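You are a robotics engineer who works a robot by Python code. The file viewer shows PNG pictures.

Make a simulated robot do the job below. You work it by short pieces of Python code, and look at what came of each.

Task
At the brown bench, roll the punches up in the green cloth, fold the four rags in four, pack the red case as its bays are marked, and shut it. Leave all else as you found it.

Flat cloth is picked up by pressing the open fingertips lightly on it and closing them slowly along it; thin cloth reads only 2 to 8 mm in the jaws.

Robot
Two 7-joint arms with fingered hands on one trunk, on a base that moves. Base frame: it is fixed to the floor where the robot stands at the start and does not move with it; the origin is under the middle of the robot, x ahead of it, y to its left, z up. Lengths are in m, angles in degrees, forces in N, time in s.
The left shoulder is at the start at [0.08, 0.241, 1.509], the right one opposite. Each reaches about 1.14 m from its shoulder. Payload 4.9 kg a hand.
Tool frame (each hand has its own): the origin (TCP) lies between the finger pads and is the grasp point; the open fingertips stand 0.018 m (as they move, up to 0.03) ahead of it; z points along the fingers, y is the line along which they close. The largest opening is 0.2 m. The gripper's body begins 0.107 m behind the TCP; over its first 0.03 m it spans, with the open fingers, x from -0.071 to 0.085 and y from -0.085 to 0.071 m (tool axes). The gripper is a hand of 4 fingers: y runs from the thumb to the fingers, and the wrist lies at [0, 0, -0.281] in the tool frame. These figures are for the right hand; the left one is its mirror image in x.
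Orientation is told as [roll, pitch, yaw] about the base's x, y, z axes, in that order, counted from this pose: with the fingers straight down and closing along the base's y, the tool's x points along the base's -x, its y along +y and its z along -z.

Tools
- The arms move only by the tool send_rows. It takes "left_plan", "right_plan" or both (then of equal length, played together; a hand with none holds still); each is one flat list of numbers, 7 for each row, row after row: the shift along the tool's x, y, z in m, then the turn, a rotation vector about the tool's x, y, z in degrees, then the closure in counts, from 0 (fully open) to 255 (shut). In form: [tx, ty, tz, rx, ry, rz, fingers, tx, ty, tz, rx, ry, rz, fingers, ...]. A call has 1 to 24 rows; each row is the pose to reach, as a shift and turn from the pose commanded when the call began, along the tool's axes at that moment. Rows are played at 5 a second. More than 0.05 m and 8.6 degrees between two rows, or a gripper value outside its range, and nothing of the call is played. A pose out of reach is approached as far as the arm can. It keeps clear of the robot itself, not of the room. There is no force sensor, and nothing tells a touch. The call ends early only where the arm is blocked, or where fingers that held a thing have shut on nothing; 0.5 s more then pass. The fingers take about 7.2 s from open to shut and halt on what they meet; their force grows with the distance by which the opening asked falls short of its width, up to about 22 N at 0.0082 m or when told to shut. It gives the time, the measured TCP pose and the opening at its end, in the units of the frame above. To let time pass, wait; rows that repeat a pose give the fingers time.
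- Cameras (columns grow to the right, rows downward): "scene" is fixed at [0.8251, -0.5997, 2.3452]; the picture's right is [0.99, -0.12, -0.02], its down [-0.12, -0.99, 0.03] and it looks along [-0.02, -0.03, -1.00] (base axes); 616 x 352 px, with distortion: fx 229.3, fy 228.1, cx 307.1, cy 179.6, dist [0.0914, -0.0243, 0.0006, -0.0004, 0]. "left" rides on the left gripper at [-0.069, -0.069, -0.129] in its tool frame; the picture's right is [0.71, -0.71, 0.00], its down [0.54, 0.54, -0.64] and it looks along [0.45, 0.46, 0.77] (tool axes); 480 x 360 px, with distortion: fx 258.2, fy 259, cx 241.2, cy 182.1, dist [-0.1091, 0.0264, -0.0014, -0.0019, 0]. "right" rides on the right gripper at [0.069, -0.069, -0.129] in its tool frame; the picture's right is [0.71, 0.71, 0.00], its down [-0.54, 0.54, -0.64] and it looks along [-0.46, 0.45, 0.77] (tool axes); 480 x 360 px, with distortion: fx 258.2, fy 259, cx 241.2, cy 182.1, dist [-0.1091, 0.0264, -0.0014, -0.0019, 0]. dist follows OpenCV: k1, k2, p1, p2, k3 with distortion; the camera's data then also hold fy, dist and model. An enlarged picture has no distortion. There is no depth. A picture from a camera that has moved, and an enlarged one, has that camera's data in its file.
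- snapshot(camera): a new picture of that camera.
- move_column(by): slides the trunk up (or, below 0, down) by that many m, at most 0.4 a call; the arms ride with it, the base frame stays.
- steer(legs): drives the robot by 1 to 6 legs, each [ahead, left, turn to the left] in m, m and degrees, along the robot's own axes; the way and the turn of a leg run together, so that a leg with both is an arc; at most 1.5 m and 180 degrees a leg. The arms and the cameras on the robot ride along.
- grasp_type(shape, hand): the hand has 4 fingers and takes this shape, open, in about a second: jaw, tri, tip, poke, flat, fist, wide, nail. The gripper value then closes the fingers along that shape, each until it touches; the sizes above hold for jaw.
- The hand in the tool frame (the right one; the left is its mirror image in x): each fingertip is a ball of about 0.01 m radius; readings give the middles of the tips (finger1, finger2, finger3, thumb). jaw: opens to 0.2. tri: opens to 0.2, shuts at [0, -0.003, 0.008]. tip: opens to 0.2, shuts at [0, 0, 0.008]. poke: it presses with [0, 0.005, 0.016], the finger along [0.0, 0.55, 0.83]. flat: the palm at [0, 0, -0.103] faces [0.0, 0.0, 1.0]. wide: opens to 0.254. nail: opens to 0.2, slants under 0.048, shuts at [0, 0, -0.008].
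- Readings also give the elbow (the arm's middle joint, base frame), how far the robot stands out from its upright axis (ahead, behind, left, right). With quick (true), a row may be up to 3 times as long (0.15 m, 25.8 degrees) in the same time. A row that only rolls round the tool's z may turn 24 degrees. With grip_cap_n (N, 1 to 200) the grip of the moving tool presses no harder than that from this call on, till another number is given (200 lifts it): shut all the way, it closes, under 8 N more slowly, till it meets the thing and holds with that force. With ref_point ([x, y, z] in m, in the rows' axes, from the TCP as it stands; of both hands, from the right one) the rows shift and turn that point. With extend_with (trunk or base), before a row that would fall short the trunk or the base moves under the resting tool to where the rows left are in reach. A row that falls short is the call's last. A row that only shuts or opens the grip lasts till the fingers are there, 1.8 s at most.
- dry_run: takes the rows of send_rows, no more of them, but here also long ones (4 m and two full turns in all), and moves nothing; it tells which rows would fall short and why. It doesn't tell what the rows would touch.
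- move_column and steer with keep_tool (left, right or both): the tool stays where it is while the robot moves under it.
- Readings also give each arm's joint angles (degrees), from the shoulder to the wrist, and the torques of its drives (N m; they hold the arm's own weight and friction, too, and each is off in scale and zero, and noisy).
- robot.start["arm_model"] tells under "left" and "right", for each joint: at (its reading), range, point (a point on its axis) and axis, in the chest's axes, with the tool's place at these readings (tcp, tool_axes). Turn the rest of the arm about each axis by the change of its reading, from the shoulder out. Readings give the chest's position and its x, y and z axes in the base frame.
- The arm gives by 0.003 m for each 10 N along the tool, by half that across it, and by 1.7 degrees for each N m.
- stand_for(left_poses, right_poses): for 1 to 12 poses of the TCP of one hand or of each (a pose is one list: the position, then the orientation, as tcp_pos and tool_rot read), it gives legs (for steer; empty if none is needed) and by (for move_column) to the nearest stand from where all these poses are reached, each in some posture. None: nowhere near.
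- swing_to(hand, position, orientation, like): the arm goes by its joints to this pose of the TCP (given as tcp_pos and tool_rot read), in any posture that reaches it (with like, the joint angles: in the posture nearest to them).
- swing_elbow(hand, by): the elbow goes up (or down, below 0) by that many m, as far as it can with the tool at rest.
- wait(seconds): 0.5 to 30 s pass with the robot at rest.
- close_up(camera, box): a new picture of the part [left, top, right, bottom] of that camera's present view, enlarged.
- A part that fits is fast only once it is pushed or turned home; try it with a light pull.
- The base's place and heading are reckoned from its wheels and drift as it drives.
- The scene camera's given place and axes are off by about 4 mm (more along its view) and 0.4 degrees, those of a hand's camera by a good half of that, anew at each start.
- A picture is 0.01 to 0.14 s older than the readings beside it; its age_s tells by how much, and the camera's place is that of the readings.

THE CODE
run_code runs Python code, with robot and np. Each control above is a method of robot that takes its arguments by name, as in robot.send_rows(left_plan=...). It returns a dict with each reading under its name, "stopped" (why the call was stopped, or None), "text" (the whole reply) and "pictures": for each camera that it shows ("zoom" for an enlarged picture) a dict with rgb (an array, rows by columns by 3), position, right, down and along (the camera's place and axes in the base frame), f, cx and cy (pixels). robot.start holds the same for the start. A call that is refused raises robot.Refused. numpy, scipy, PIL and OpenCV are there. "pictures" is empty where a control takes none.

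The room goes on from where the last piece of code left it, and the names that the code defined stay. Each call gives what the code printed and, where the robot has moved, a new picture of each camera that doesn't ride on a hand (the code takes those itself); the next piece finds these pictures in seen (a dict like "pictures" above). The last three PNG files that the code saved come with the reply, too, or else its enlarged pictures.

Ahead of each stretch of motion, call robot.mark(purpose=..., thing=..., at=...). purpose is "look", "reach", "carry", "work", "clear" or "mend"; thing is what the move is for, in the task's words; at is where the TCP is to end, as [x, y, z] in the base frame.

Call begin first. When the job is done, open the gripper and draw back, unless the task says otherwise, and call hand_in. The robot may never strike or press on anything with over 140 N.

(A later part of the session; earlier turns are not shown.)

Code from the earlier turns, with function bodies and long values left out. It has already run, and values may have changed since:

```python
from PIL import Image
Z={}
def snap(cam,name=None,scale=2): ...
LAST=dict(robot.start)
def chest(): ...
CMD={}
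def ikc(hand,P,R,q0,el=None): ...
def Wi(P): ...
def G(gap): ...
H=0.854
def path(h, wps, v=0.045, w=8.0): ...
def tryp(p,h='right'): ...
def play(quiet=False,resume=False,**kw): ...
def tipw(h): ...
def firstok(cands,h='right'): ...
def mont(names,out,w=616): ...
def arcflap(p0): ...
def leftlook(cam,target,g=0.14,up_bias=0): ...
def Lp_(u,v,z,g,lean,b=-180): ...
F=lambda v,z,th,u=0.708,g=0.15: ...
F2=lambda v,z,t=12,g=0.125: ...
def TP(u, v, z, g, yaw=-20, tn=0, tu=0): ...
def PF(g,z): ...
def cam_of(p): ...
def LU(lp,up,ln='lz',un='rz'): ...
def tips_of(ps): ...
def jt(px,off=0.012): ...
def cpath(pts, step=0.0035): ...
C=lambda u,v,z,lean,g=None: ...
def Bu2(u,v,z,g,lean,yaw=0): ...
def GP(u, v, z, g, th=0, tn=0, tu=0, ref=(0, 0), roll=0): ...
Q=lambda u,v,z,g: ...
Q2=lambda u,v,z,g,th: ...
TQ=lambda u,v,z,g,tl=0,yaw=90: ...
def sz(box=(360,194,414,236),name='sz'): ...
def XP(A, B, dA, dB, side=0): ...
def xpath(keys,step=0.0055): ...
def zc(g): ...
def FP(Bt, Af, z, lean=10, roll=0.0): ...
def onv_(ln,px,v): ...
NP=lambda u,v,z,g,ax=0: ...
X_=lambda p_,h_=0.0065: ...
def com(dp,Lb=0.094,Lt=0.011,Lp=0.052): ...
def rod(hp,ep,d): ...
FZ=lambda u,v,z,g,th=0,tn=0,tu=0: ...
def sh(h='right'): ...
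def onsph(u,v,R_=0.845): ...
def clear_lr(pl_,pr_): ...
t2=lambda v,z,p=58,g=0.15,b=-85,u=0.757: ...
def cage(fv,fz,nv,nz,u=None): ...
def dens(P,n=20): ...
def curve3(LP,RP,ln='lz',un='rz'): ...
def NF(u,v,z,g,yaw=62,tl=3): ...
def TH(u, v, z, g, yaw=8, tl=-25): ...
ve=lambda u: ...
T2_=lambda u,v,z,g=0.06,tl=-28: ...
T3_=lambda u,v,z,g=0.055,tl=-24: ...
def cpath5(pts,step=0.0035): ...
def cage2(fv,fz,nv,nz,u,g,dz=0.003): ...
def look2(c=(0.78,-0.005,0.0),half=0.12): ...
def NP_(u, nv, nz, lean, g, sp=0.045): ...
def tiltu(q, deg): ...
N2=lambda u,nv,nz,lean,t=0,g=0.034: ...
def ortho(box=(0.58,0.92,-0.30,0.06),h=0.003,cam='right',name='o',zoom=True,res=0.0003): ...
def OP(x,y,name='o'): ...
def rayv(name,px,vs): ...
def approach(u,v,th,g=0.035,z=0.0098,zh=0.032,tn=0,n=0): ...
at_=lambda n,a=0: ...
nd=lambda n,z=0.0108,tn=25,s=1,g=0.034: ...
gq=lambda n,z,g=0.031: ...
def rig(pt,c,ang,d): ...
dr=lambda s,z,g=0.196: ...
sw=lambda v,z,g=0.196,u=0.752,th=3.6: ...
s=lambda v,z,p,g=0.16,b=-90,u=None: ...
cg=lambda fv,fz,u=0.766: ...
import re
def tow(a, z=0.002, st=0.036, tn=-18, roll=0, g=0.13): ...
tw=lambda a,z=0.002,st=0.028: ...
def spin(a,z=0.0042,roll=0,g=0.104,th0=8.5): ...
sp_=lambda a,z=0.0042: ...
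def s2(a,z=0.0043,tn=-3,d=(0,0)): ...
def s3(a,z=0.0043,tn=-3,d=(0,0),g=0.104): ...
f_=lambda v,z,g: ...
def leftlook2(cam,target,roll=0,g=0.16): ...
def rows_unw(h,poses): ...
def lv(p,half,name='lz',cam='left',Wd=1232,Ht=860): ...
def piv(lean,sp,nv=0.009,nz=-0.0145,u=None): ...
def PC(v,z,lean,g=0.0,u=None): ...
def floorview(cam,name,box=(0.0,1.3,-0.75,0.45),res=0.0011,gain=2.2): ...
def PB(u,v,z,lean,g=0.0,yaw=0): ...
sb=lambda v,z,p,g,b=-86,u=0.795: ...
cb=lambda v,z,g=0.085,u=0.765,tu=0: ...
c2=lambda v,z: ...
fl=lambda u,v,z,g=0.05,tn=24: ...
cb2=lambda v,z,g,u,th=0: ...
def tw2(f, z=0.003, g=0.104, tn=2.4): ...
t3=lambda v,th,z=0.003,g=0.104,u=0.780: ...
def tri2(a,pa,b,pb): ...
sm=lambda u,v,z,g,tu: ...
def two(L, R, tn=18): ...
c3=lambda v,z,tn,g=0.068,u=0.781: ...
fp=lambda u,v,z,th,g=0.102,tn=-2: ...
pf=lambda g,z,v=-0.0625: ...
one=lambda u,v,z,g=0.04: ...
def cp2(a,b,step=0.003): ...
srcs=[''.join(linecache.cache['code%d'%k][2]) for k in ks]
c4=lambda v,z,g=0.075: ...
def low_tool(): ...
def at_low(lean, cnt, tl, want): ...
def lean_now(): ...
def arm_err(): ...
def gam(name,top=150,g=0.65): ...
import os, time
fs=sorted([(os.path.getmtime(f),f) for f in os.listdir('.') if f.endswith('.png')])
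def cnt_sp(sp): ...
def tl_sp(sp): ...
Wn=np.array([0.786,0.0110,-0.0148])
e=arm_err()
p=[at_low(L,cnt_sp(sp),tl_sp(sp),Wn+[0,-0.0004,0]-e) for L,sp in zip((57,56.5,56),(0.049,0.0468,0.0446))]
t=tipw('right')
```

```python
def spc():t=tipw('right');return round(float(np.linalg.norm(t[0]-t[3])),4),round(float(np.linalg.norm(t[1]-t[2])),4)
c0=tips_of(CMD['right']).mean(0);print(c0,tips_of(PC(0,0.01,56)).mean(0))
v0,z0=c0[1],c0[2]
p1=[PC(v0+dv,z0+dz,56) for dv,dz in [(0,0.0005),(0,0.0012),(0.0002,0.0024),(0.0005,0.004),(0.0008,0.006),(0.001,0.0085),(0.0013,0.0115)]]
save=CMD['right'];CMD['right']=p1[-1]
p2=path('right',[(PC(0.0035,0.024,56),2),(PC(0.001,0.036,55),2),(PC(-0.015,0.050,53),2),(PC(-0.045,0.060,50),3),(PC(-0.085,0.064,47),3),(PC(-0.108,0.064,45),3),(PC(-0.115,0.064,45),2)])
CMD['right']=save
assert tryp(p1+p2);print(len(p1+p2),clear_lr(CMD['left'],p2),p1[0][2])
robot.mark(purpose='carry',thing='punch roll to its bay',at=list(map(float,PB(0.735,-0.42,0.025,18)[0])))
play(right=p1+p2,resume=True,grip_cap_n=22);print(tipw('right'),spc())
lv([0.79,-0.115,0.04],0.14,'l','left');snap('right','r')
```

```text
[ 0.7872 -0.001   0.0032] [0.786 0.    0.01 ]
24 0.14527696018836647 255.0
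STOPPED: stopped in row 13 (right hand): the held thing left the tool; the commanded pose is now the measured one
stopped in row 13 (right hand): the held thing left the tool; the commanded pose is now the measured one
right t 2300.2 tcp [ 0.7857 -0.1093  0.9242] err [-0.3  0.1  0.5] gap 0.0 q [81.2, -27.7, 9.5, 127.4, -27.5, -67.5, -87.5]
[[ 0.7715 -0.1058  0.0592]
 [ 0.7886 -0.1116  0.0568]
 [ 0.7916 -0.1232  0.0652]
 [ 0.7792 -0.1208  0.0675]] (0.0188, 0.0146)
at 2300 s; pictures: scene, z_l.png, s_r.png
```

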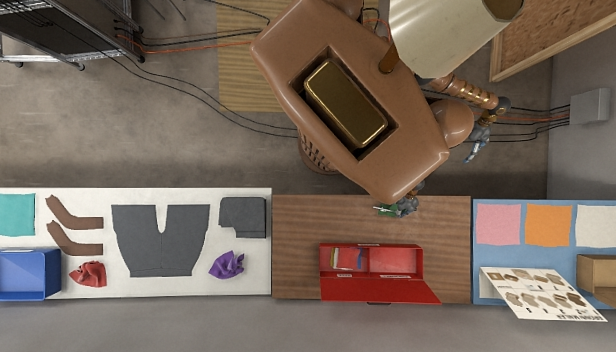

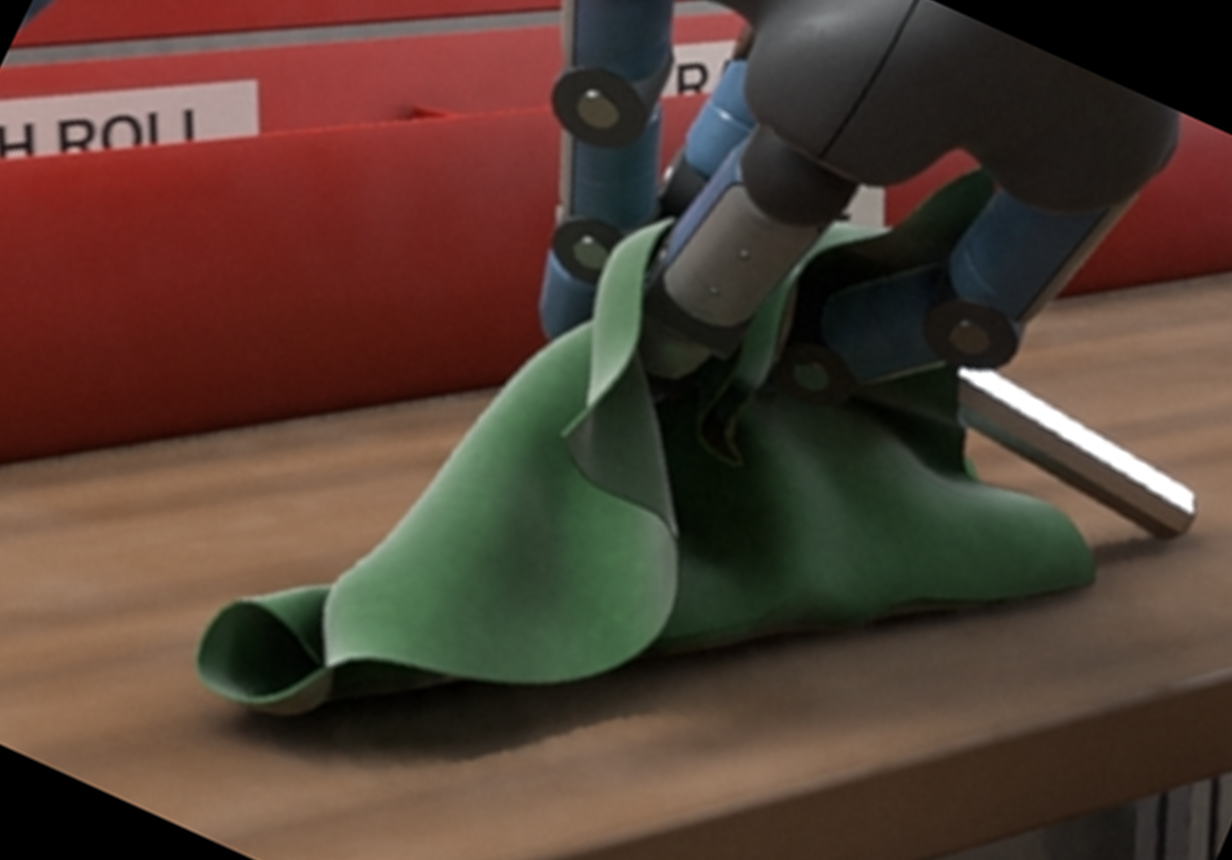

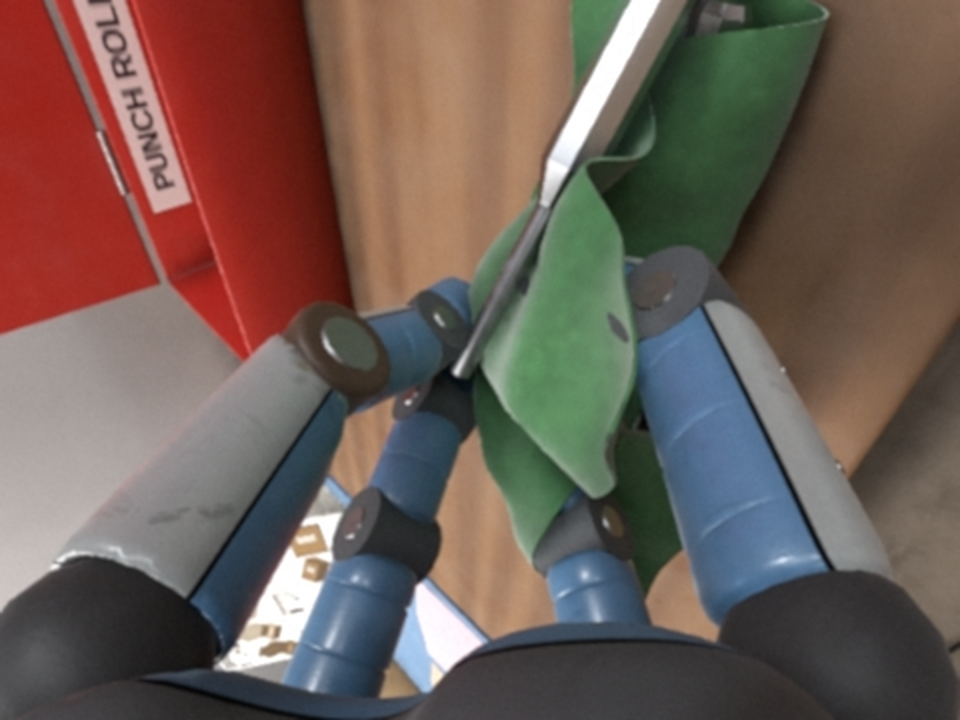

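```python
robot.mark(purpose='mend',thing='punch that tipped out of the roll: let it lie down on the bench',at=list(map(float,PB(0.895,-0.12,0.057,42)[0])))
p=firstok([[(PB(0.80,-0.115,0.063,45),2),(PB(0.885,-0.118,0.064,43),5),(PB(0.897,-0.12,0.056,42),2)],[(PB(0.80,-0.115,0.063,45),2),(PB(0.875,-0.135,0.064,43),5),(PB(0.885,-0.14,0.056,42),2)]])
print(clear_lr(CMD['left'],p))
play(right=p,resume=True,grip_cap_n=22);print(tipw('right'),spc())
lv([0.83,-0.12,0.03],0.19,'l','left');snap('right','r');sz((355,190,440,240))
```

```text
cand 0 9
0.1723322928653084
right t 2302.7 tcp [ 0.8975 -0.1149  0.9163] err [ 0.5 -0.4  0.4] gap 0.0 q [77.5, -15.0, 4.1, 119.3, -31.3, -77.0, -84.1]
[[ 0.8834 -0.1113  0.0526]
 [ 0.8999 -0.1165  0.049 ]
 [ 0.9034 -0.1285  0.0565]
 [ 0.891  -0.1263  0.059 ]] (0.018, 0.0146)
at 2303 s; pictures: scene, z_l.png, s_r.png, z_sz.png
```

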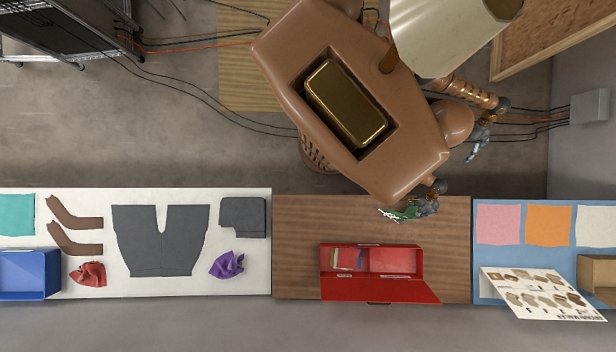

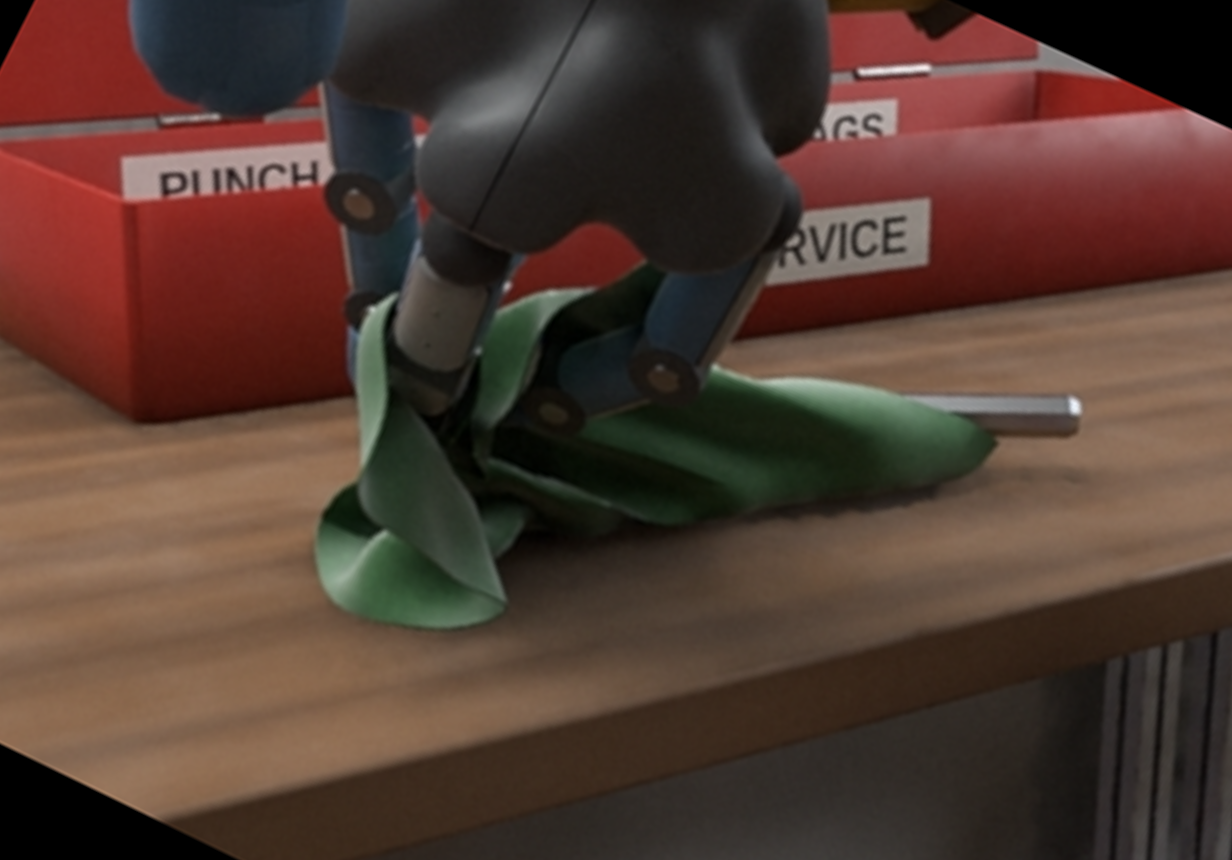

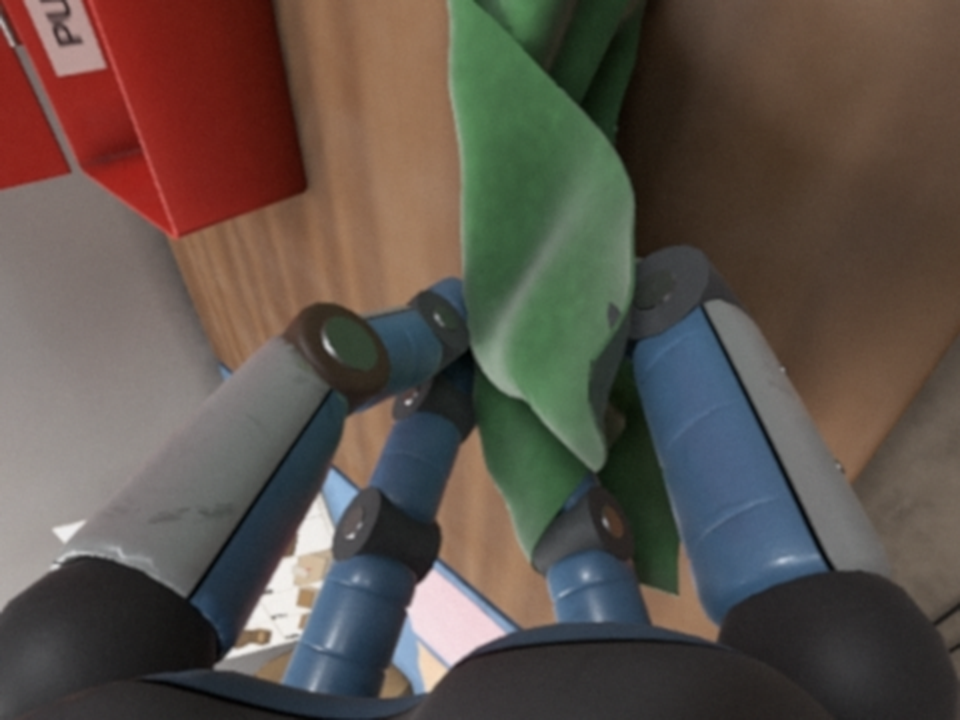

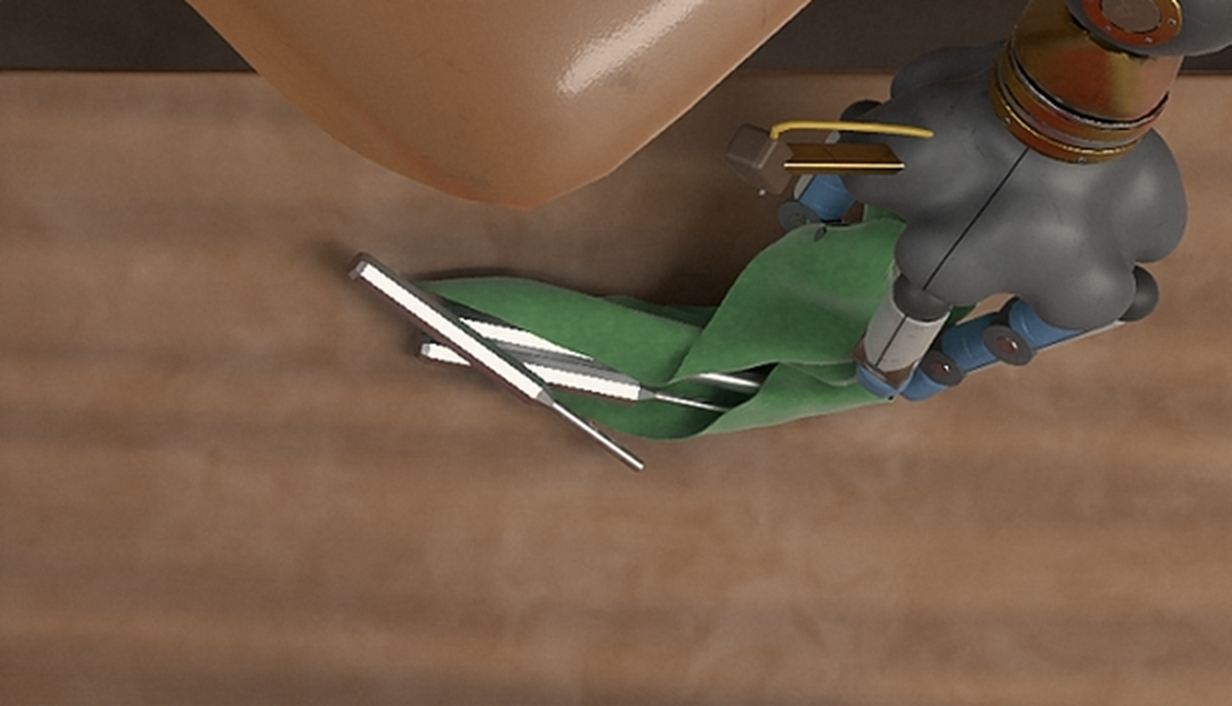

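```python
robot.mark(purpose='mend',thing='green cloth: draw it out from under the punches',at=list(map(float,PB(0.99,-0.24,0.21,30)[0])))
p=firstok([[(PB(0.93,-0.13,0.09,40),3),(PB(0.97,-0.16,0.135,36),4),(PB(1.0,-0.20,0.18,32),4),(PB(1.0,-0.23,0.215,30),4)],
           [(PB(0.93,-0.13,0.09,40),3),(PB(0.96,-0.17,0.13,38),4),(PB(0.98,-0.21,0.17,36),4),(PB(0.98,-0.25,0.205,36),4)]])
c_=clear_lr(CMD['left'],p);print(c_)
if p and c_>0.05:play(right=p,resume=True,grip_cap_n=22);print(tipw('right'),spc())
lv([0.90,-0.19,0.09],0.26,'l','left');sz((350,195,450,255))
for n in range(803,893):
    m=re.findall(r"mark\(purpose='(\w+)',thing=['\"](.*?)['\"],at",srcs[n])
    if m:print(n,'; '.join(b[:60] for a,b in m))
```

```text
cand 0 15
0.17281019413975085
right t 2306.3 tcp [ 0.9996 -0.2257  1.0764] err [-0.4  0.4  0.5] gap 0.0 q [83.4, 17.1, 6.4, 112.6, -22.3, -104.9, -103.2]
[[ 0.9854 -0.2202  0.2137]
 [ 1.002  -0.2244  0.2091]
 [ 1.0069 -0.2368  0.2134]
 [ 0.9931 -0.2361  0.2168]] (0.0179, 0.014)
803 green cloth: stroke the inner flap back off the near punch
811 fetch the fallen punch from the floor
818 punch on the floor
821 punch on the floor
825 punch from the floor
826 punch on the floor
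829 punch from the floor
836 punch onto the green cloth
837 punch on the green cloth
838 punches in the green cloth
840 punches in the green cloth
842 free flap of the green cloth
843 free flap of the green cloth
845 punches on the green cloth
846 inner flap of the green cloth
849 inner flap of the green cloth
850 inner flap of the green cloth
854 inner flap of the green cloth
855 inner flap of the green cloth
856 punches in the green cloth
859 green cloth with the punches: to the bench edge
863 hanging flap of the green cloth
865 green cloth: roll the flap over the punches
868 hanging flap of the green cloth
872 green cloth: smooth the outer flap
873 green cloth: smooth the outer flap
875 punch roll: tighten it
876 punch roll: inner hem slid back
881 punch roll: square the row
884 green cloth: roll the flap over the punches
886 punches in the roll
888 punches in the roll
890 punch roll
891 punch roll: outer flap slack
at 2307 s; pictures: scene, z_l.png, z_sz.png
```

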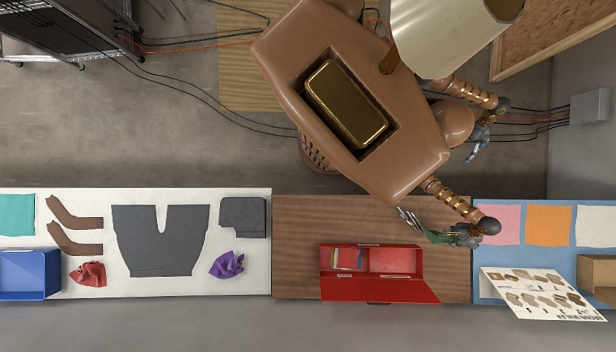

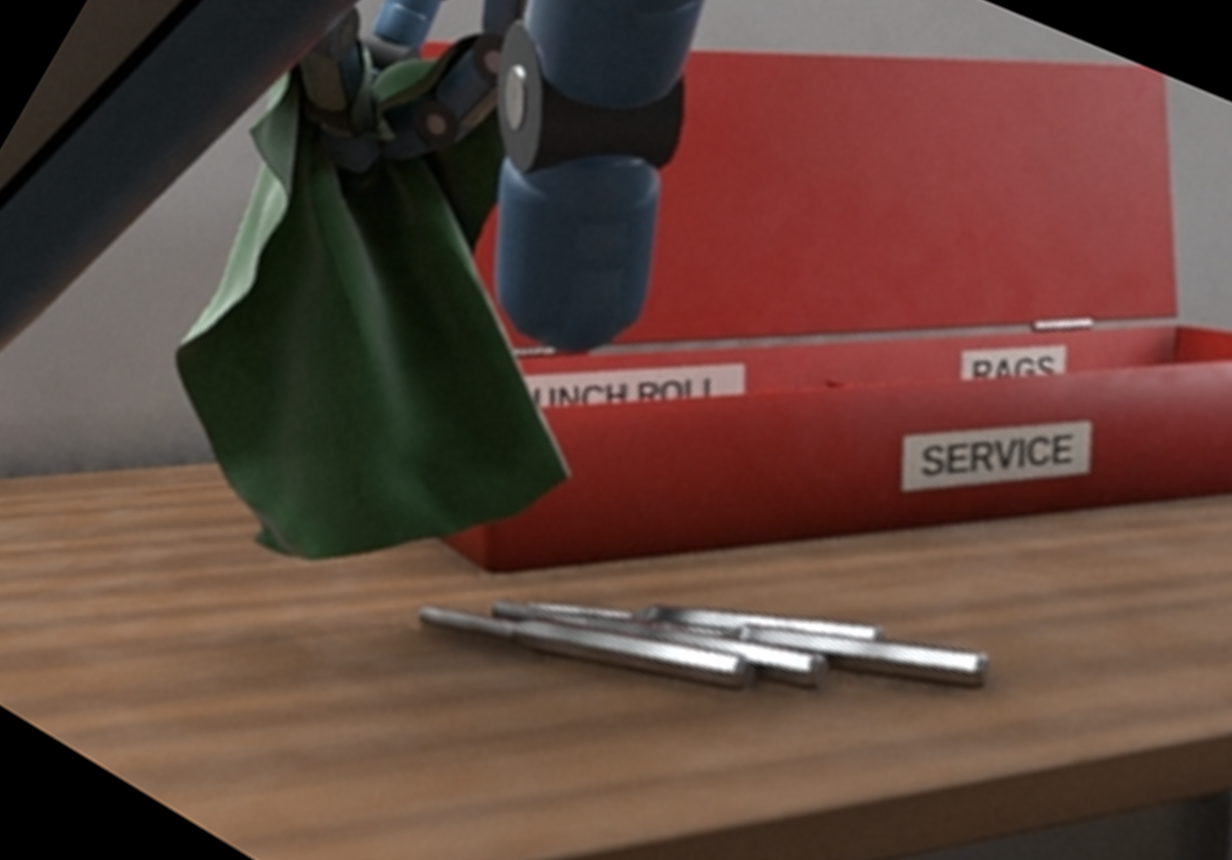

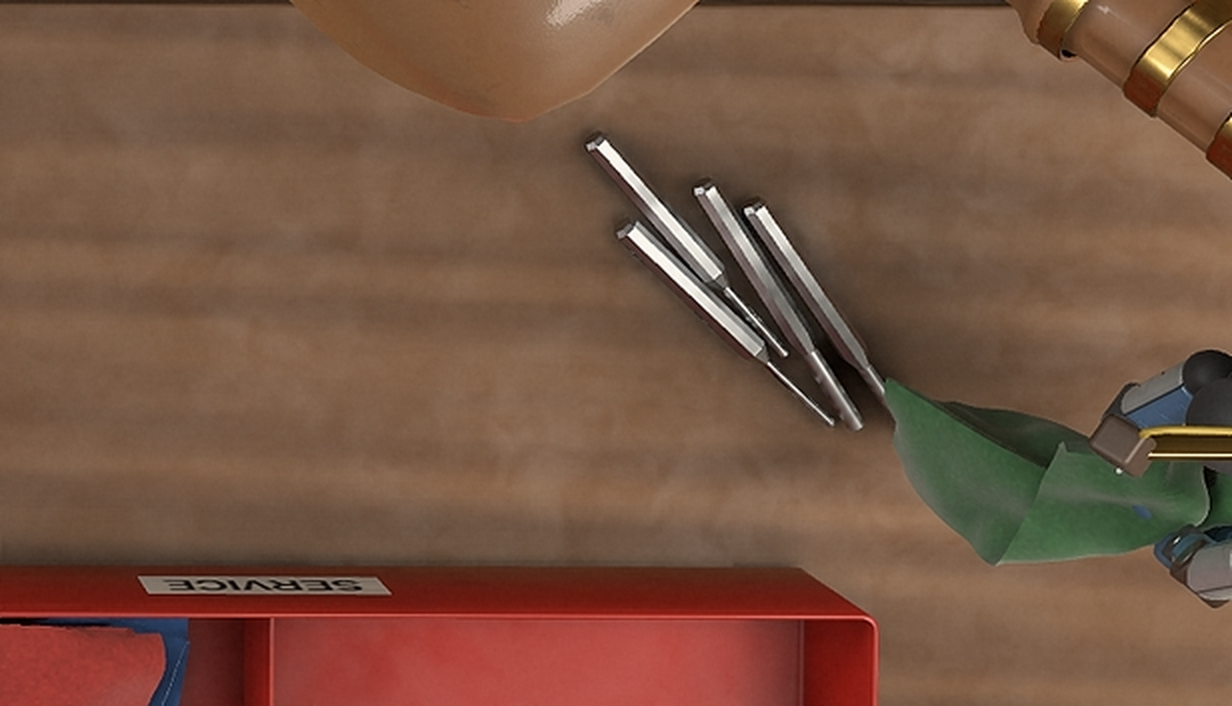

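```python
robot.mark(purpose='carry',thing='green cloth to the PUNCH ROLL bay',at=list(map(float,PB(0.77,-0.46,0.04,28)[0])))
p=firstok([[(PB(0.93,-0.24,0.225,33),4),(PB(0.83,-0.255,0.225,38),6)],[(PB(0.93,-0.25,0.225,36),4),(PB(0.85,-0.265,0.225,44),6)]])
c_=clear_lr(CMD['left'],p);print(c_)
if p and c_>0.05:play(right=p,resume=True,grip_cap_n=22);print(tipw('right'),spc())
lv([0.83,-0.255,0.14],0.20,'l','left');sz((365,205,435,255));snap('right','r')
for n in (829,836,846,847,848,849,850,851,854,855):print('--',n,'\n'.join(l for l in srcs[n].split('\n') if not l.startswith(('lv(','sz(','snap(','robot.mark','ortho(')))[:620].strip())
```

```text
cand 0 10
0.3242326316770228
right t 2310.1 tcp [ 0.8296 -0.2498  1.0852] err [-0.3  0.3 -0.1] gap 0.0 q [91.8, 4.4, 14.3, 127.5, -16.5, -96.2, -116.0]
[[ 0.8155 -0.2455  0.2217]
 [ 0.8321 -0.2504  0.2178]
 [ 0.837  -0.2621  0.2238]
 [ 0.8231 -0.2609  0.227 ]] (0.018, 0.014)
-- 829 play(right=[FZ(gB[0],gB[1],0.0097,0.0,thB),FZ(gB[0],gB[1],0.0097,0.0,thB),FZ(gB[0],gB[1],0.0097,0.0,thB)],grip_cap_n=10,resume=True);print(tipw('right')+[0,0,H]);print(LAST['right_fingertips'])
play(right=[FZ(gB[0],gB[1],z,0.0,thB) for z in (0.013,0.017,0.023,0.032)]);print(tipw('right')+[0,0,H]);print(LAST['right_fingertips'])
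p=snap('right','r',2)
-- 836 p=firstok([[(GP(0.797,-0.08,0.04,0.0,-181),3),(GP(0.797,-0.087,0.02,0.0,-180),2),(GP(0.797,-0.087,0.0125,0.0,-180),2)]])
play(right=p);print(LAST['right_fingertips']);lv([0.80,-0.10,0.005],0.14,'l','left');snap('right','r',2)
-- 846 p=firstok([[(cb(-0.170,0.028,0.055,0.768),2),(cb(-0.169,0.0205,0.055,0.768),2),(cb(-0.143,0.0205,0.055,0.768),6)]])
play(right=p,resume=True);print(tipw('right'))
-- 847 ks=sorted([k for k in linecache.cache if k.startswith('code')],key=lambda k:int(k[4:]))
L=[k for k in ks if 'grasp_type' in ''.join(linecache.cache[k][2])];print(L)
for k in L[-9:-1]:
    print('#####',k);print(''.join(linecache.cache[k][2])[:700])
for n in ['Rt','pRr','lRr']:print(inspect.getsource(globals()[n]))
-- 848 for n in ['TP','TQ']:print(inspect.getsource(globals()[n]))
for n in range(642,652):
    s_=''.join(linecache.cache[f'code{n}'][2]);print('#',n);print(s_[:600])
import datetime;print(datetime.datetime.utcnow())
-- 849 p=firstok([[(cb(-0.143,0.036,0.055,0.768),2),(GP(0.763,-0.134,0.038,0.048,0,3),4)]])
play(right=p,resume=True);print(tipw('right'))
-- 850 p=firstok([[(GP(0.762,-0.128,0.028,0.048,0,2),2),(GP(0.762,-0.128,0.0212,0.048,0,1),2),(GP(0.762,-0.122,0.0208,0.010,0,1),8)]])
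play(right=p,resume=True,grip_cap_n=16,quiet=True);print(tipw('right'))
play(right=[GP(0.762,-0.122,0.0215,0.0,0,1)]*2,resume=True);print(tipw('right'))
-- 851 play(right=[GP(0.762,-0.121,0.027,0.0,0,1),GP(0.762,-0.119,0.034,0.0,0,2)],resume=True);print(tipw('right'))
-- 854 play(right=[GP(0.762,-0.070,0.018,0.024,0,14)],resume=True,quiet=True)
p=firstok([[(GP(0.762,-0.068,0.035,0.04,0,14),3),(GP(0.765,-0.095,0.07,0.104,0,8),11)]])
play(right=p,resume=True)
-- 855 cb2=lambda v,z,g,u,th=0:GP(u,v,z,g,th,18,0,(0,1),0)
p=firstok([[(cb2(-0.094,0.035,0.045,0.76,-5),11),(cb2(-0.094,0.0212,0.045,0.759,-5),3),(cb2(-0.119,0.0212,0.045,0.757,-5),5)]])
play(right=p,resume=True,quiet=True);print(tipw('right'))
p=firstok([[(cb2(-0.119,0.036,0.045,0.757,-5),2),(cb2(-0.058,0.04,0.06,0.785,-5),4)]])
play(right=p,resume=True)
at 2312 s; pictures: scene, z_l.png, z_sz.png, s_r.png
```

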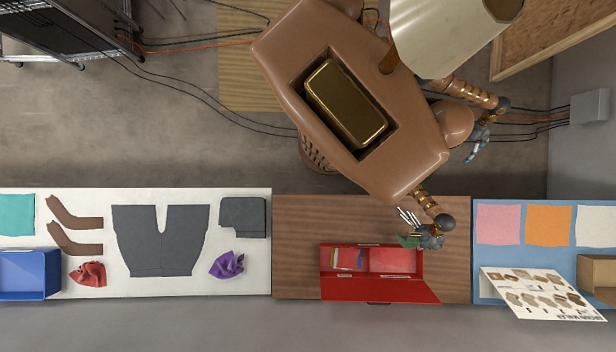

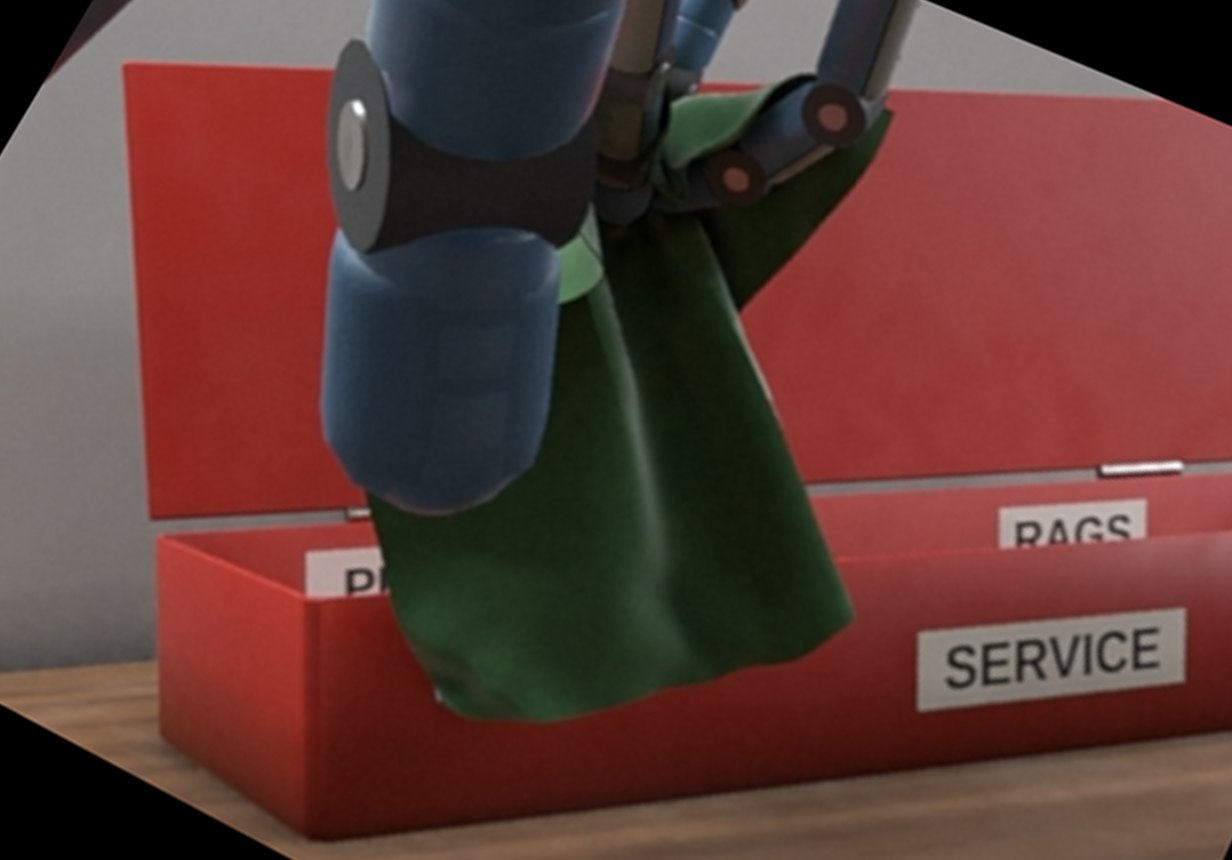

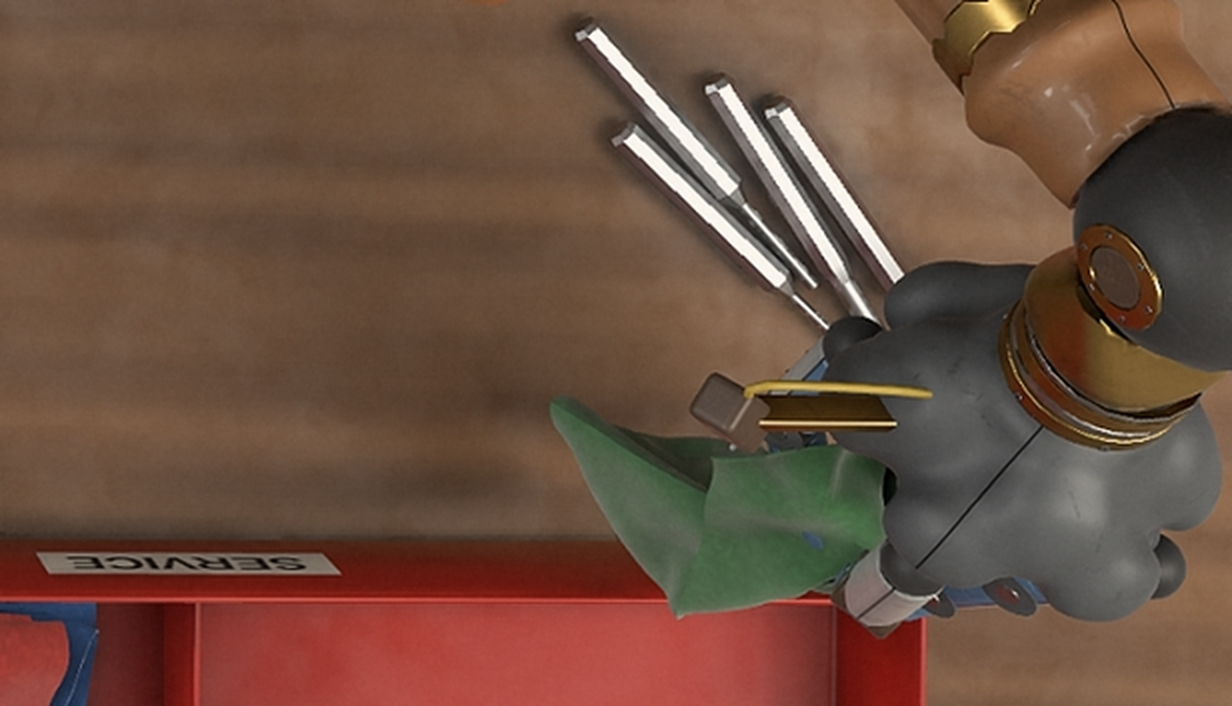

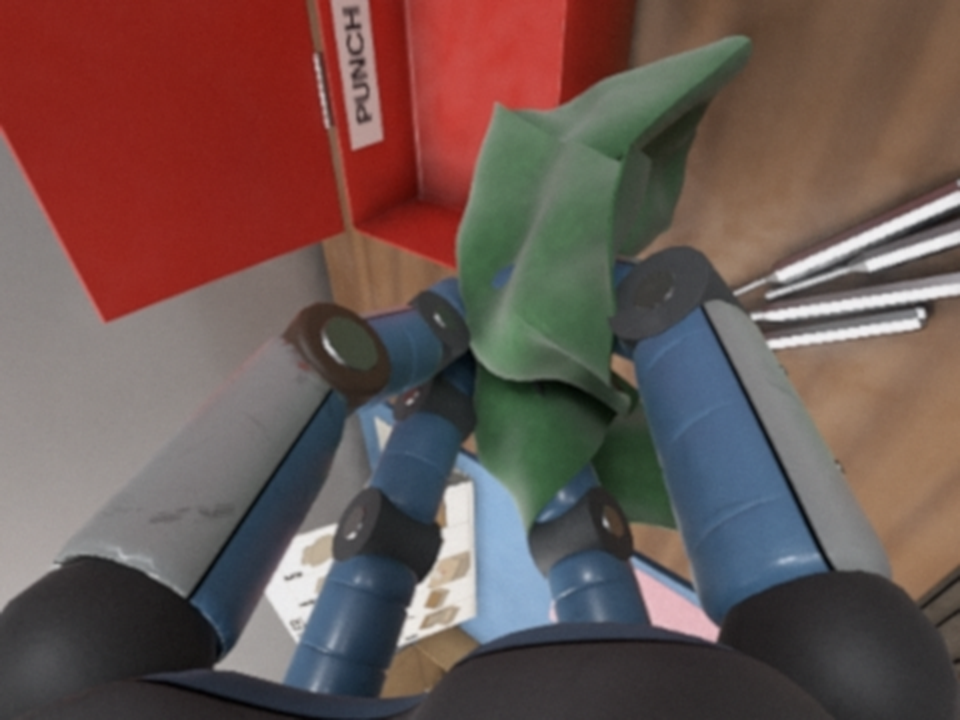

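```python
wp=[(PB(0.785,-0.29,0.205,40),4),(PB(0.768,-0.35,0.165,39),4),(PB(0.765,-0.42,0.125,36),4),(PB(0.765,-0.455,0.085,32),3),(PB(0.765,-0.466,0.04,29),4)]
p=firstok([wp])
if p:play(right=p,resume=True,grip_cap_n=22);print(tipw('right'),spc())
lv([0.765,-0.38,0.07],0.20,'l','left');sz((360,228,432,283));snap('right','r')
for nm,q in [('pinchL',GP(0.675,-0.41,0.012,0.05,0,0)),('pinchR',GP(0.845,-0.41,0.012,0.05,0,0)),('mid',GP(0.76,-0.40,0.012,0.05,0,0)),('high',GP(0.76,-0.40,0.14,0.05,0,5))]:
    Cp,Ca=chest();qq,e,an,E=ikc('right',q[0],q[1],np.array(LAST['right_joint angles']));print(nm,qq.round(0),round(float(e),4),round(float(an),2))
print([j['range'] for j in robot.start['arm_model']['right']['joints']] if 'joints' in robot.start['arm_model']['right'] else robot.start['arm_model']['right'].keys())
```

```text
cand 0 19
right t 2316.1 tcp [ 0.7646 -0.4625  0.9017] err [-0.4 -0.3  0.7] gap 0.0 q [93.7, 27.3, 41.1, 78.3, -16.7, -69.7, -137.1]
[[ 0.7505 -0.4568  0.0391]
 [ 0.767  -0.461   0.0344]
 [ 0.7719 -0.4735  0.0385]
 [ 0.7581 -0.4728  0.0419]] (0.0179, 0.014)
pinchL [ 107.   43.   49.   56.  -31.  -88. -148.] 0.0 0.0
pinchR [ 101.   46.   38.   46.  -26.  -86. -130.] 0.0 0.0
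mid [ 104.   41.   40.   56.  -25.  -90. -138.] 0.0 0.0
high [  99.   40.   39.   77.  -25. -103. -142.] 0.0 0.0
dict_keys(['at', 'range', 'point', 'axis', 'slides', 'tcp', 'tool_axes'])
at 2317 s; pictures: scene, z_l.png, z_sz.png, s_r.png
```

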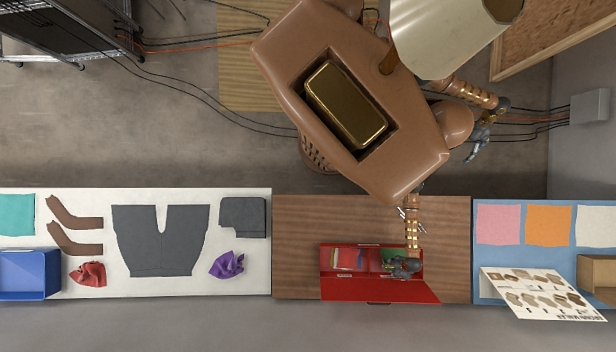

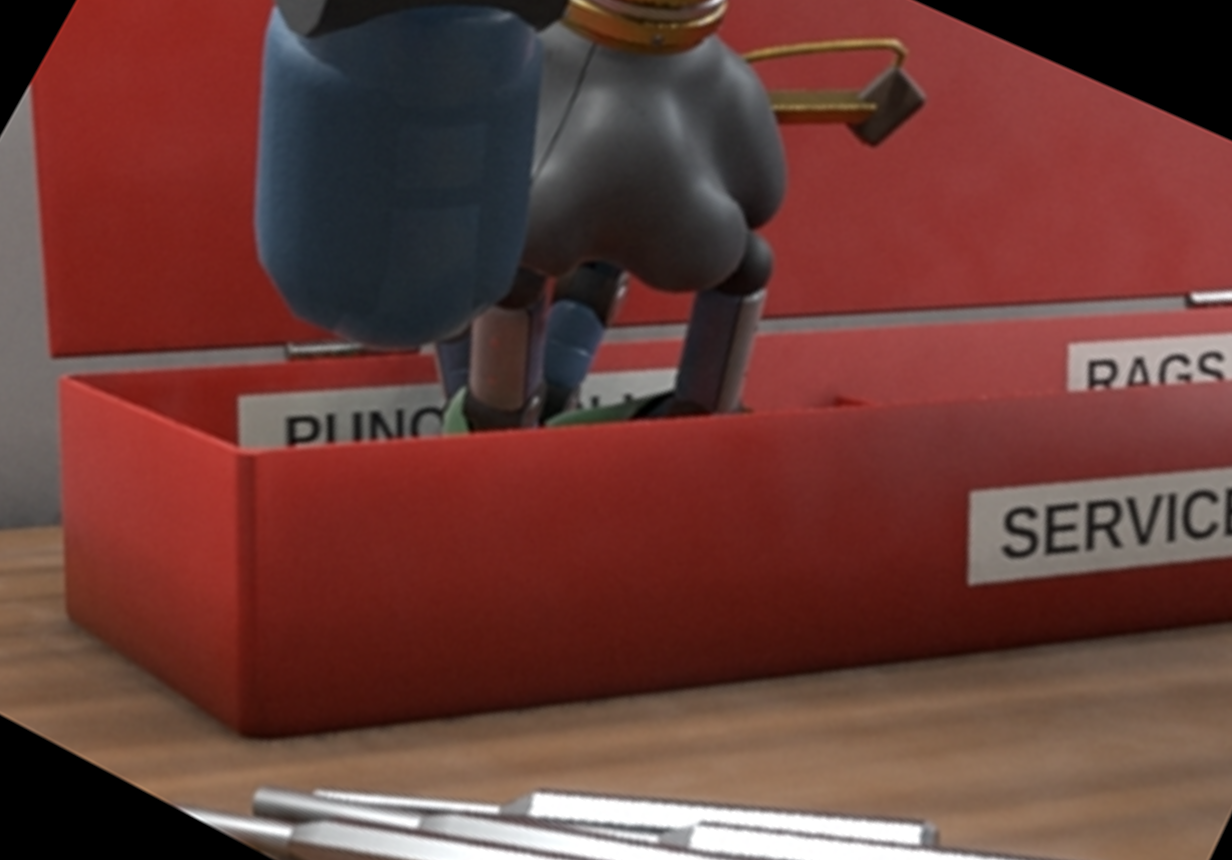

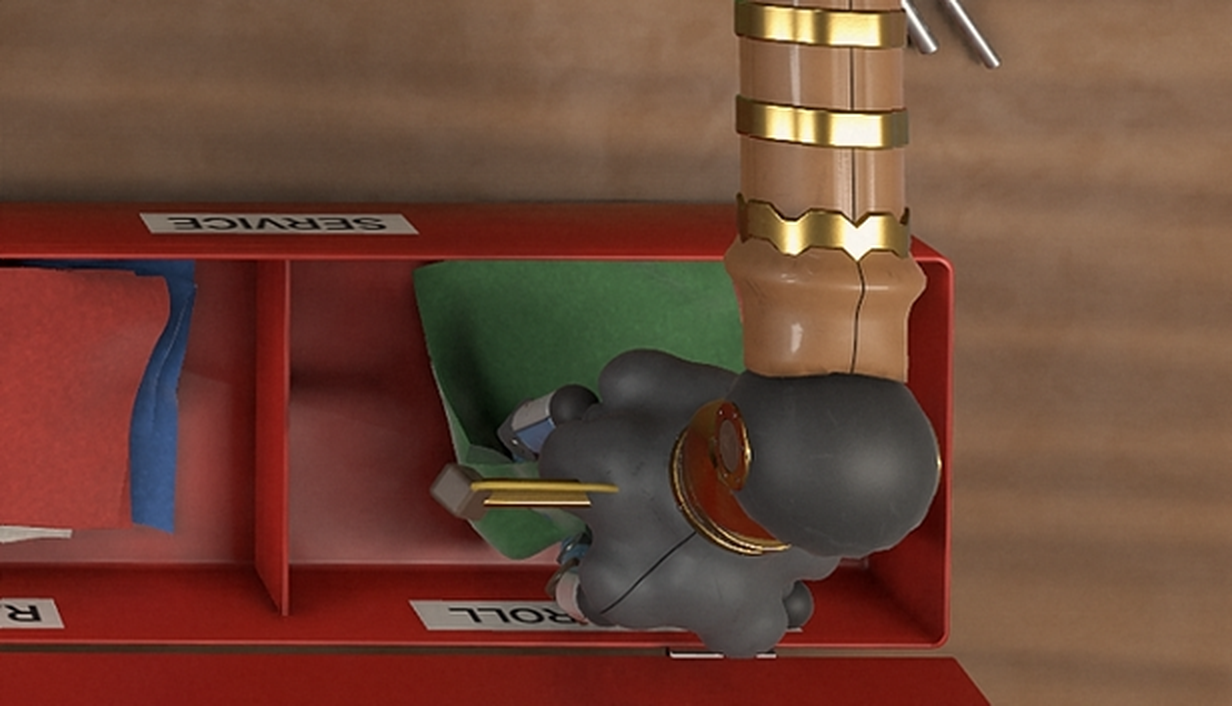

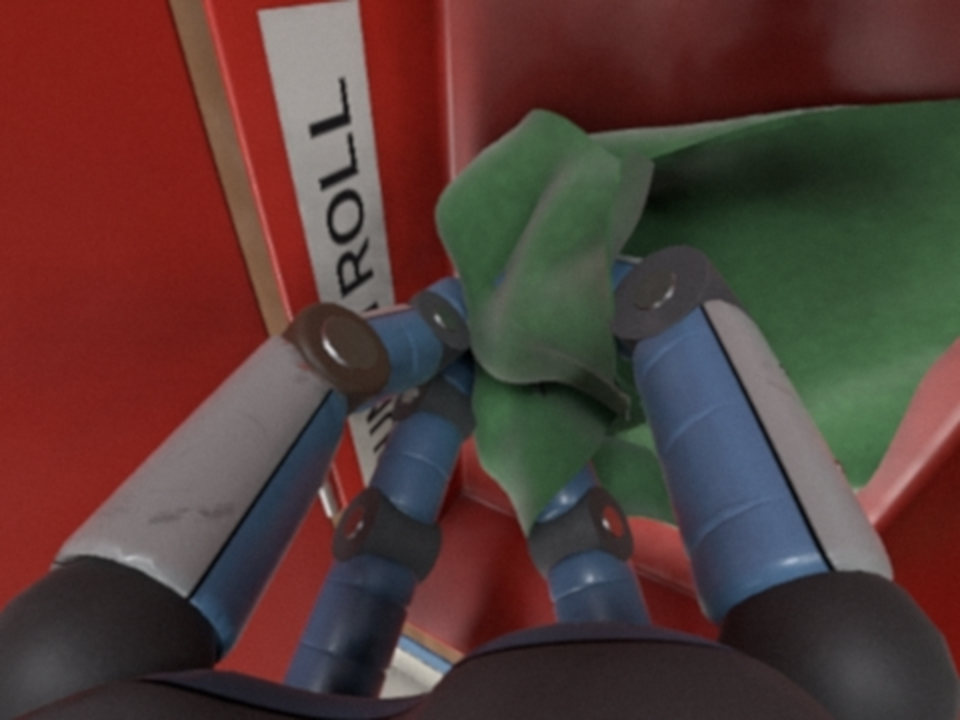

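```python
robot.mark(purpose='clear',thing='green cloth',at=list(map(float,GP(0.80,-0.385,0.17,0.10,0,8)[0])))
wp=[(PB(0.765,-0.468,0.026,28,0.012),2),(PB(0.765,-0.464,0.026,28,0.032),4),(PB(0.765,-0.463,0.045,30,0.034),2),(PB(0.765,-0.466,0.075,33,0.034),3),(PB(0.768,-0.458,0.11,30,0.04),3),(GP(0.80,-0.385,0.17,0.10,0,8),11)]
p=firstok([wp])
if p:play(right=p,resume=True,grip_cap_n=12);print(tipw('right'))
def bay(name='b',h=0.004):
    ortho((0.59,0.93,-0.53,-0.29),h,'right',name,res=0.0003)
bay();snap('right','r');sz((360,228,432,283))
print(robot.start['arm_model']['right']['range'])
```

```text
cand 0 25
right t 2324.5 tcp [ 0.8006 -0.3841  1.033 ] err [ 0.6 -0.3  1.1] gap 0.0993 q [91.2, 37.8, 41.5, 87.6, -25.4, -107.0, -140.2]
[[ 0.7583 -0.3433  0.1651]
 [ 0.8419 -0.345   0.1654]
 [ 0.8431 -0.4277  0.1769]
 [ 0.757  -0.4277  0.1769]]
[[-107.0, 107.0], [-66.0, 124.0], [-147.0, 147.0], [2.0, 147.0], [-164.0, 164.0], [-115.0, 115.0], [-172.0, 172.0]]
at 2325 s; pictures: scene, z_b.png, s_r.png, z_sz.png
```

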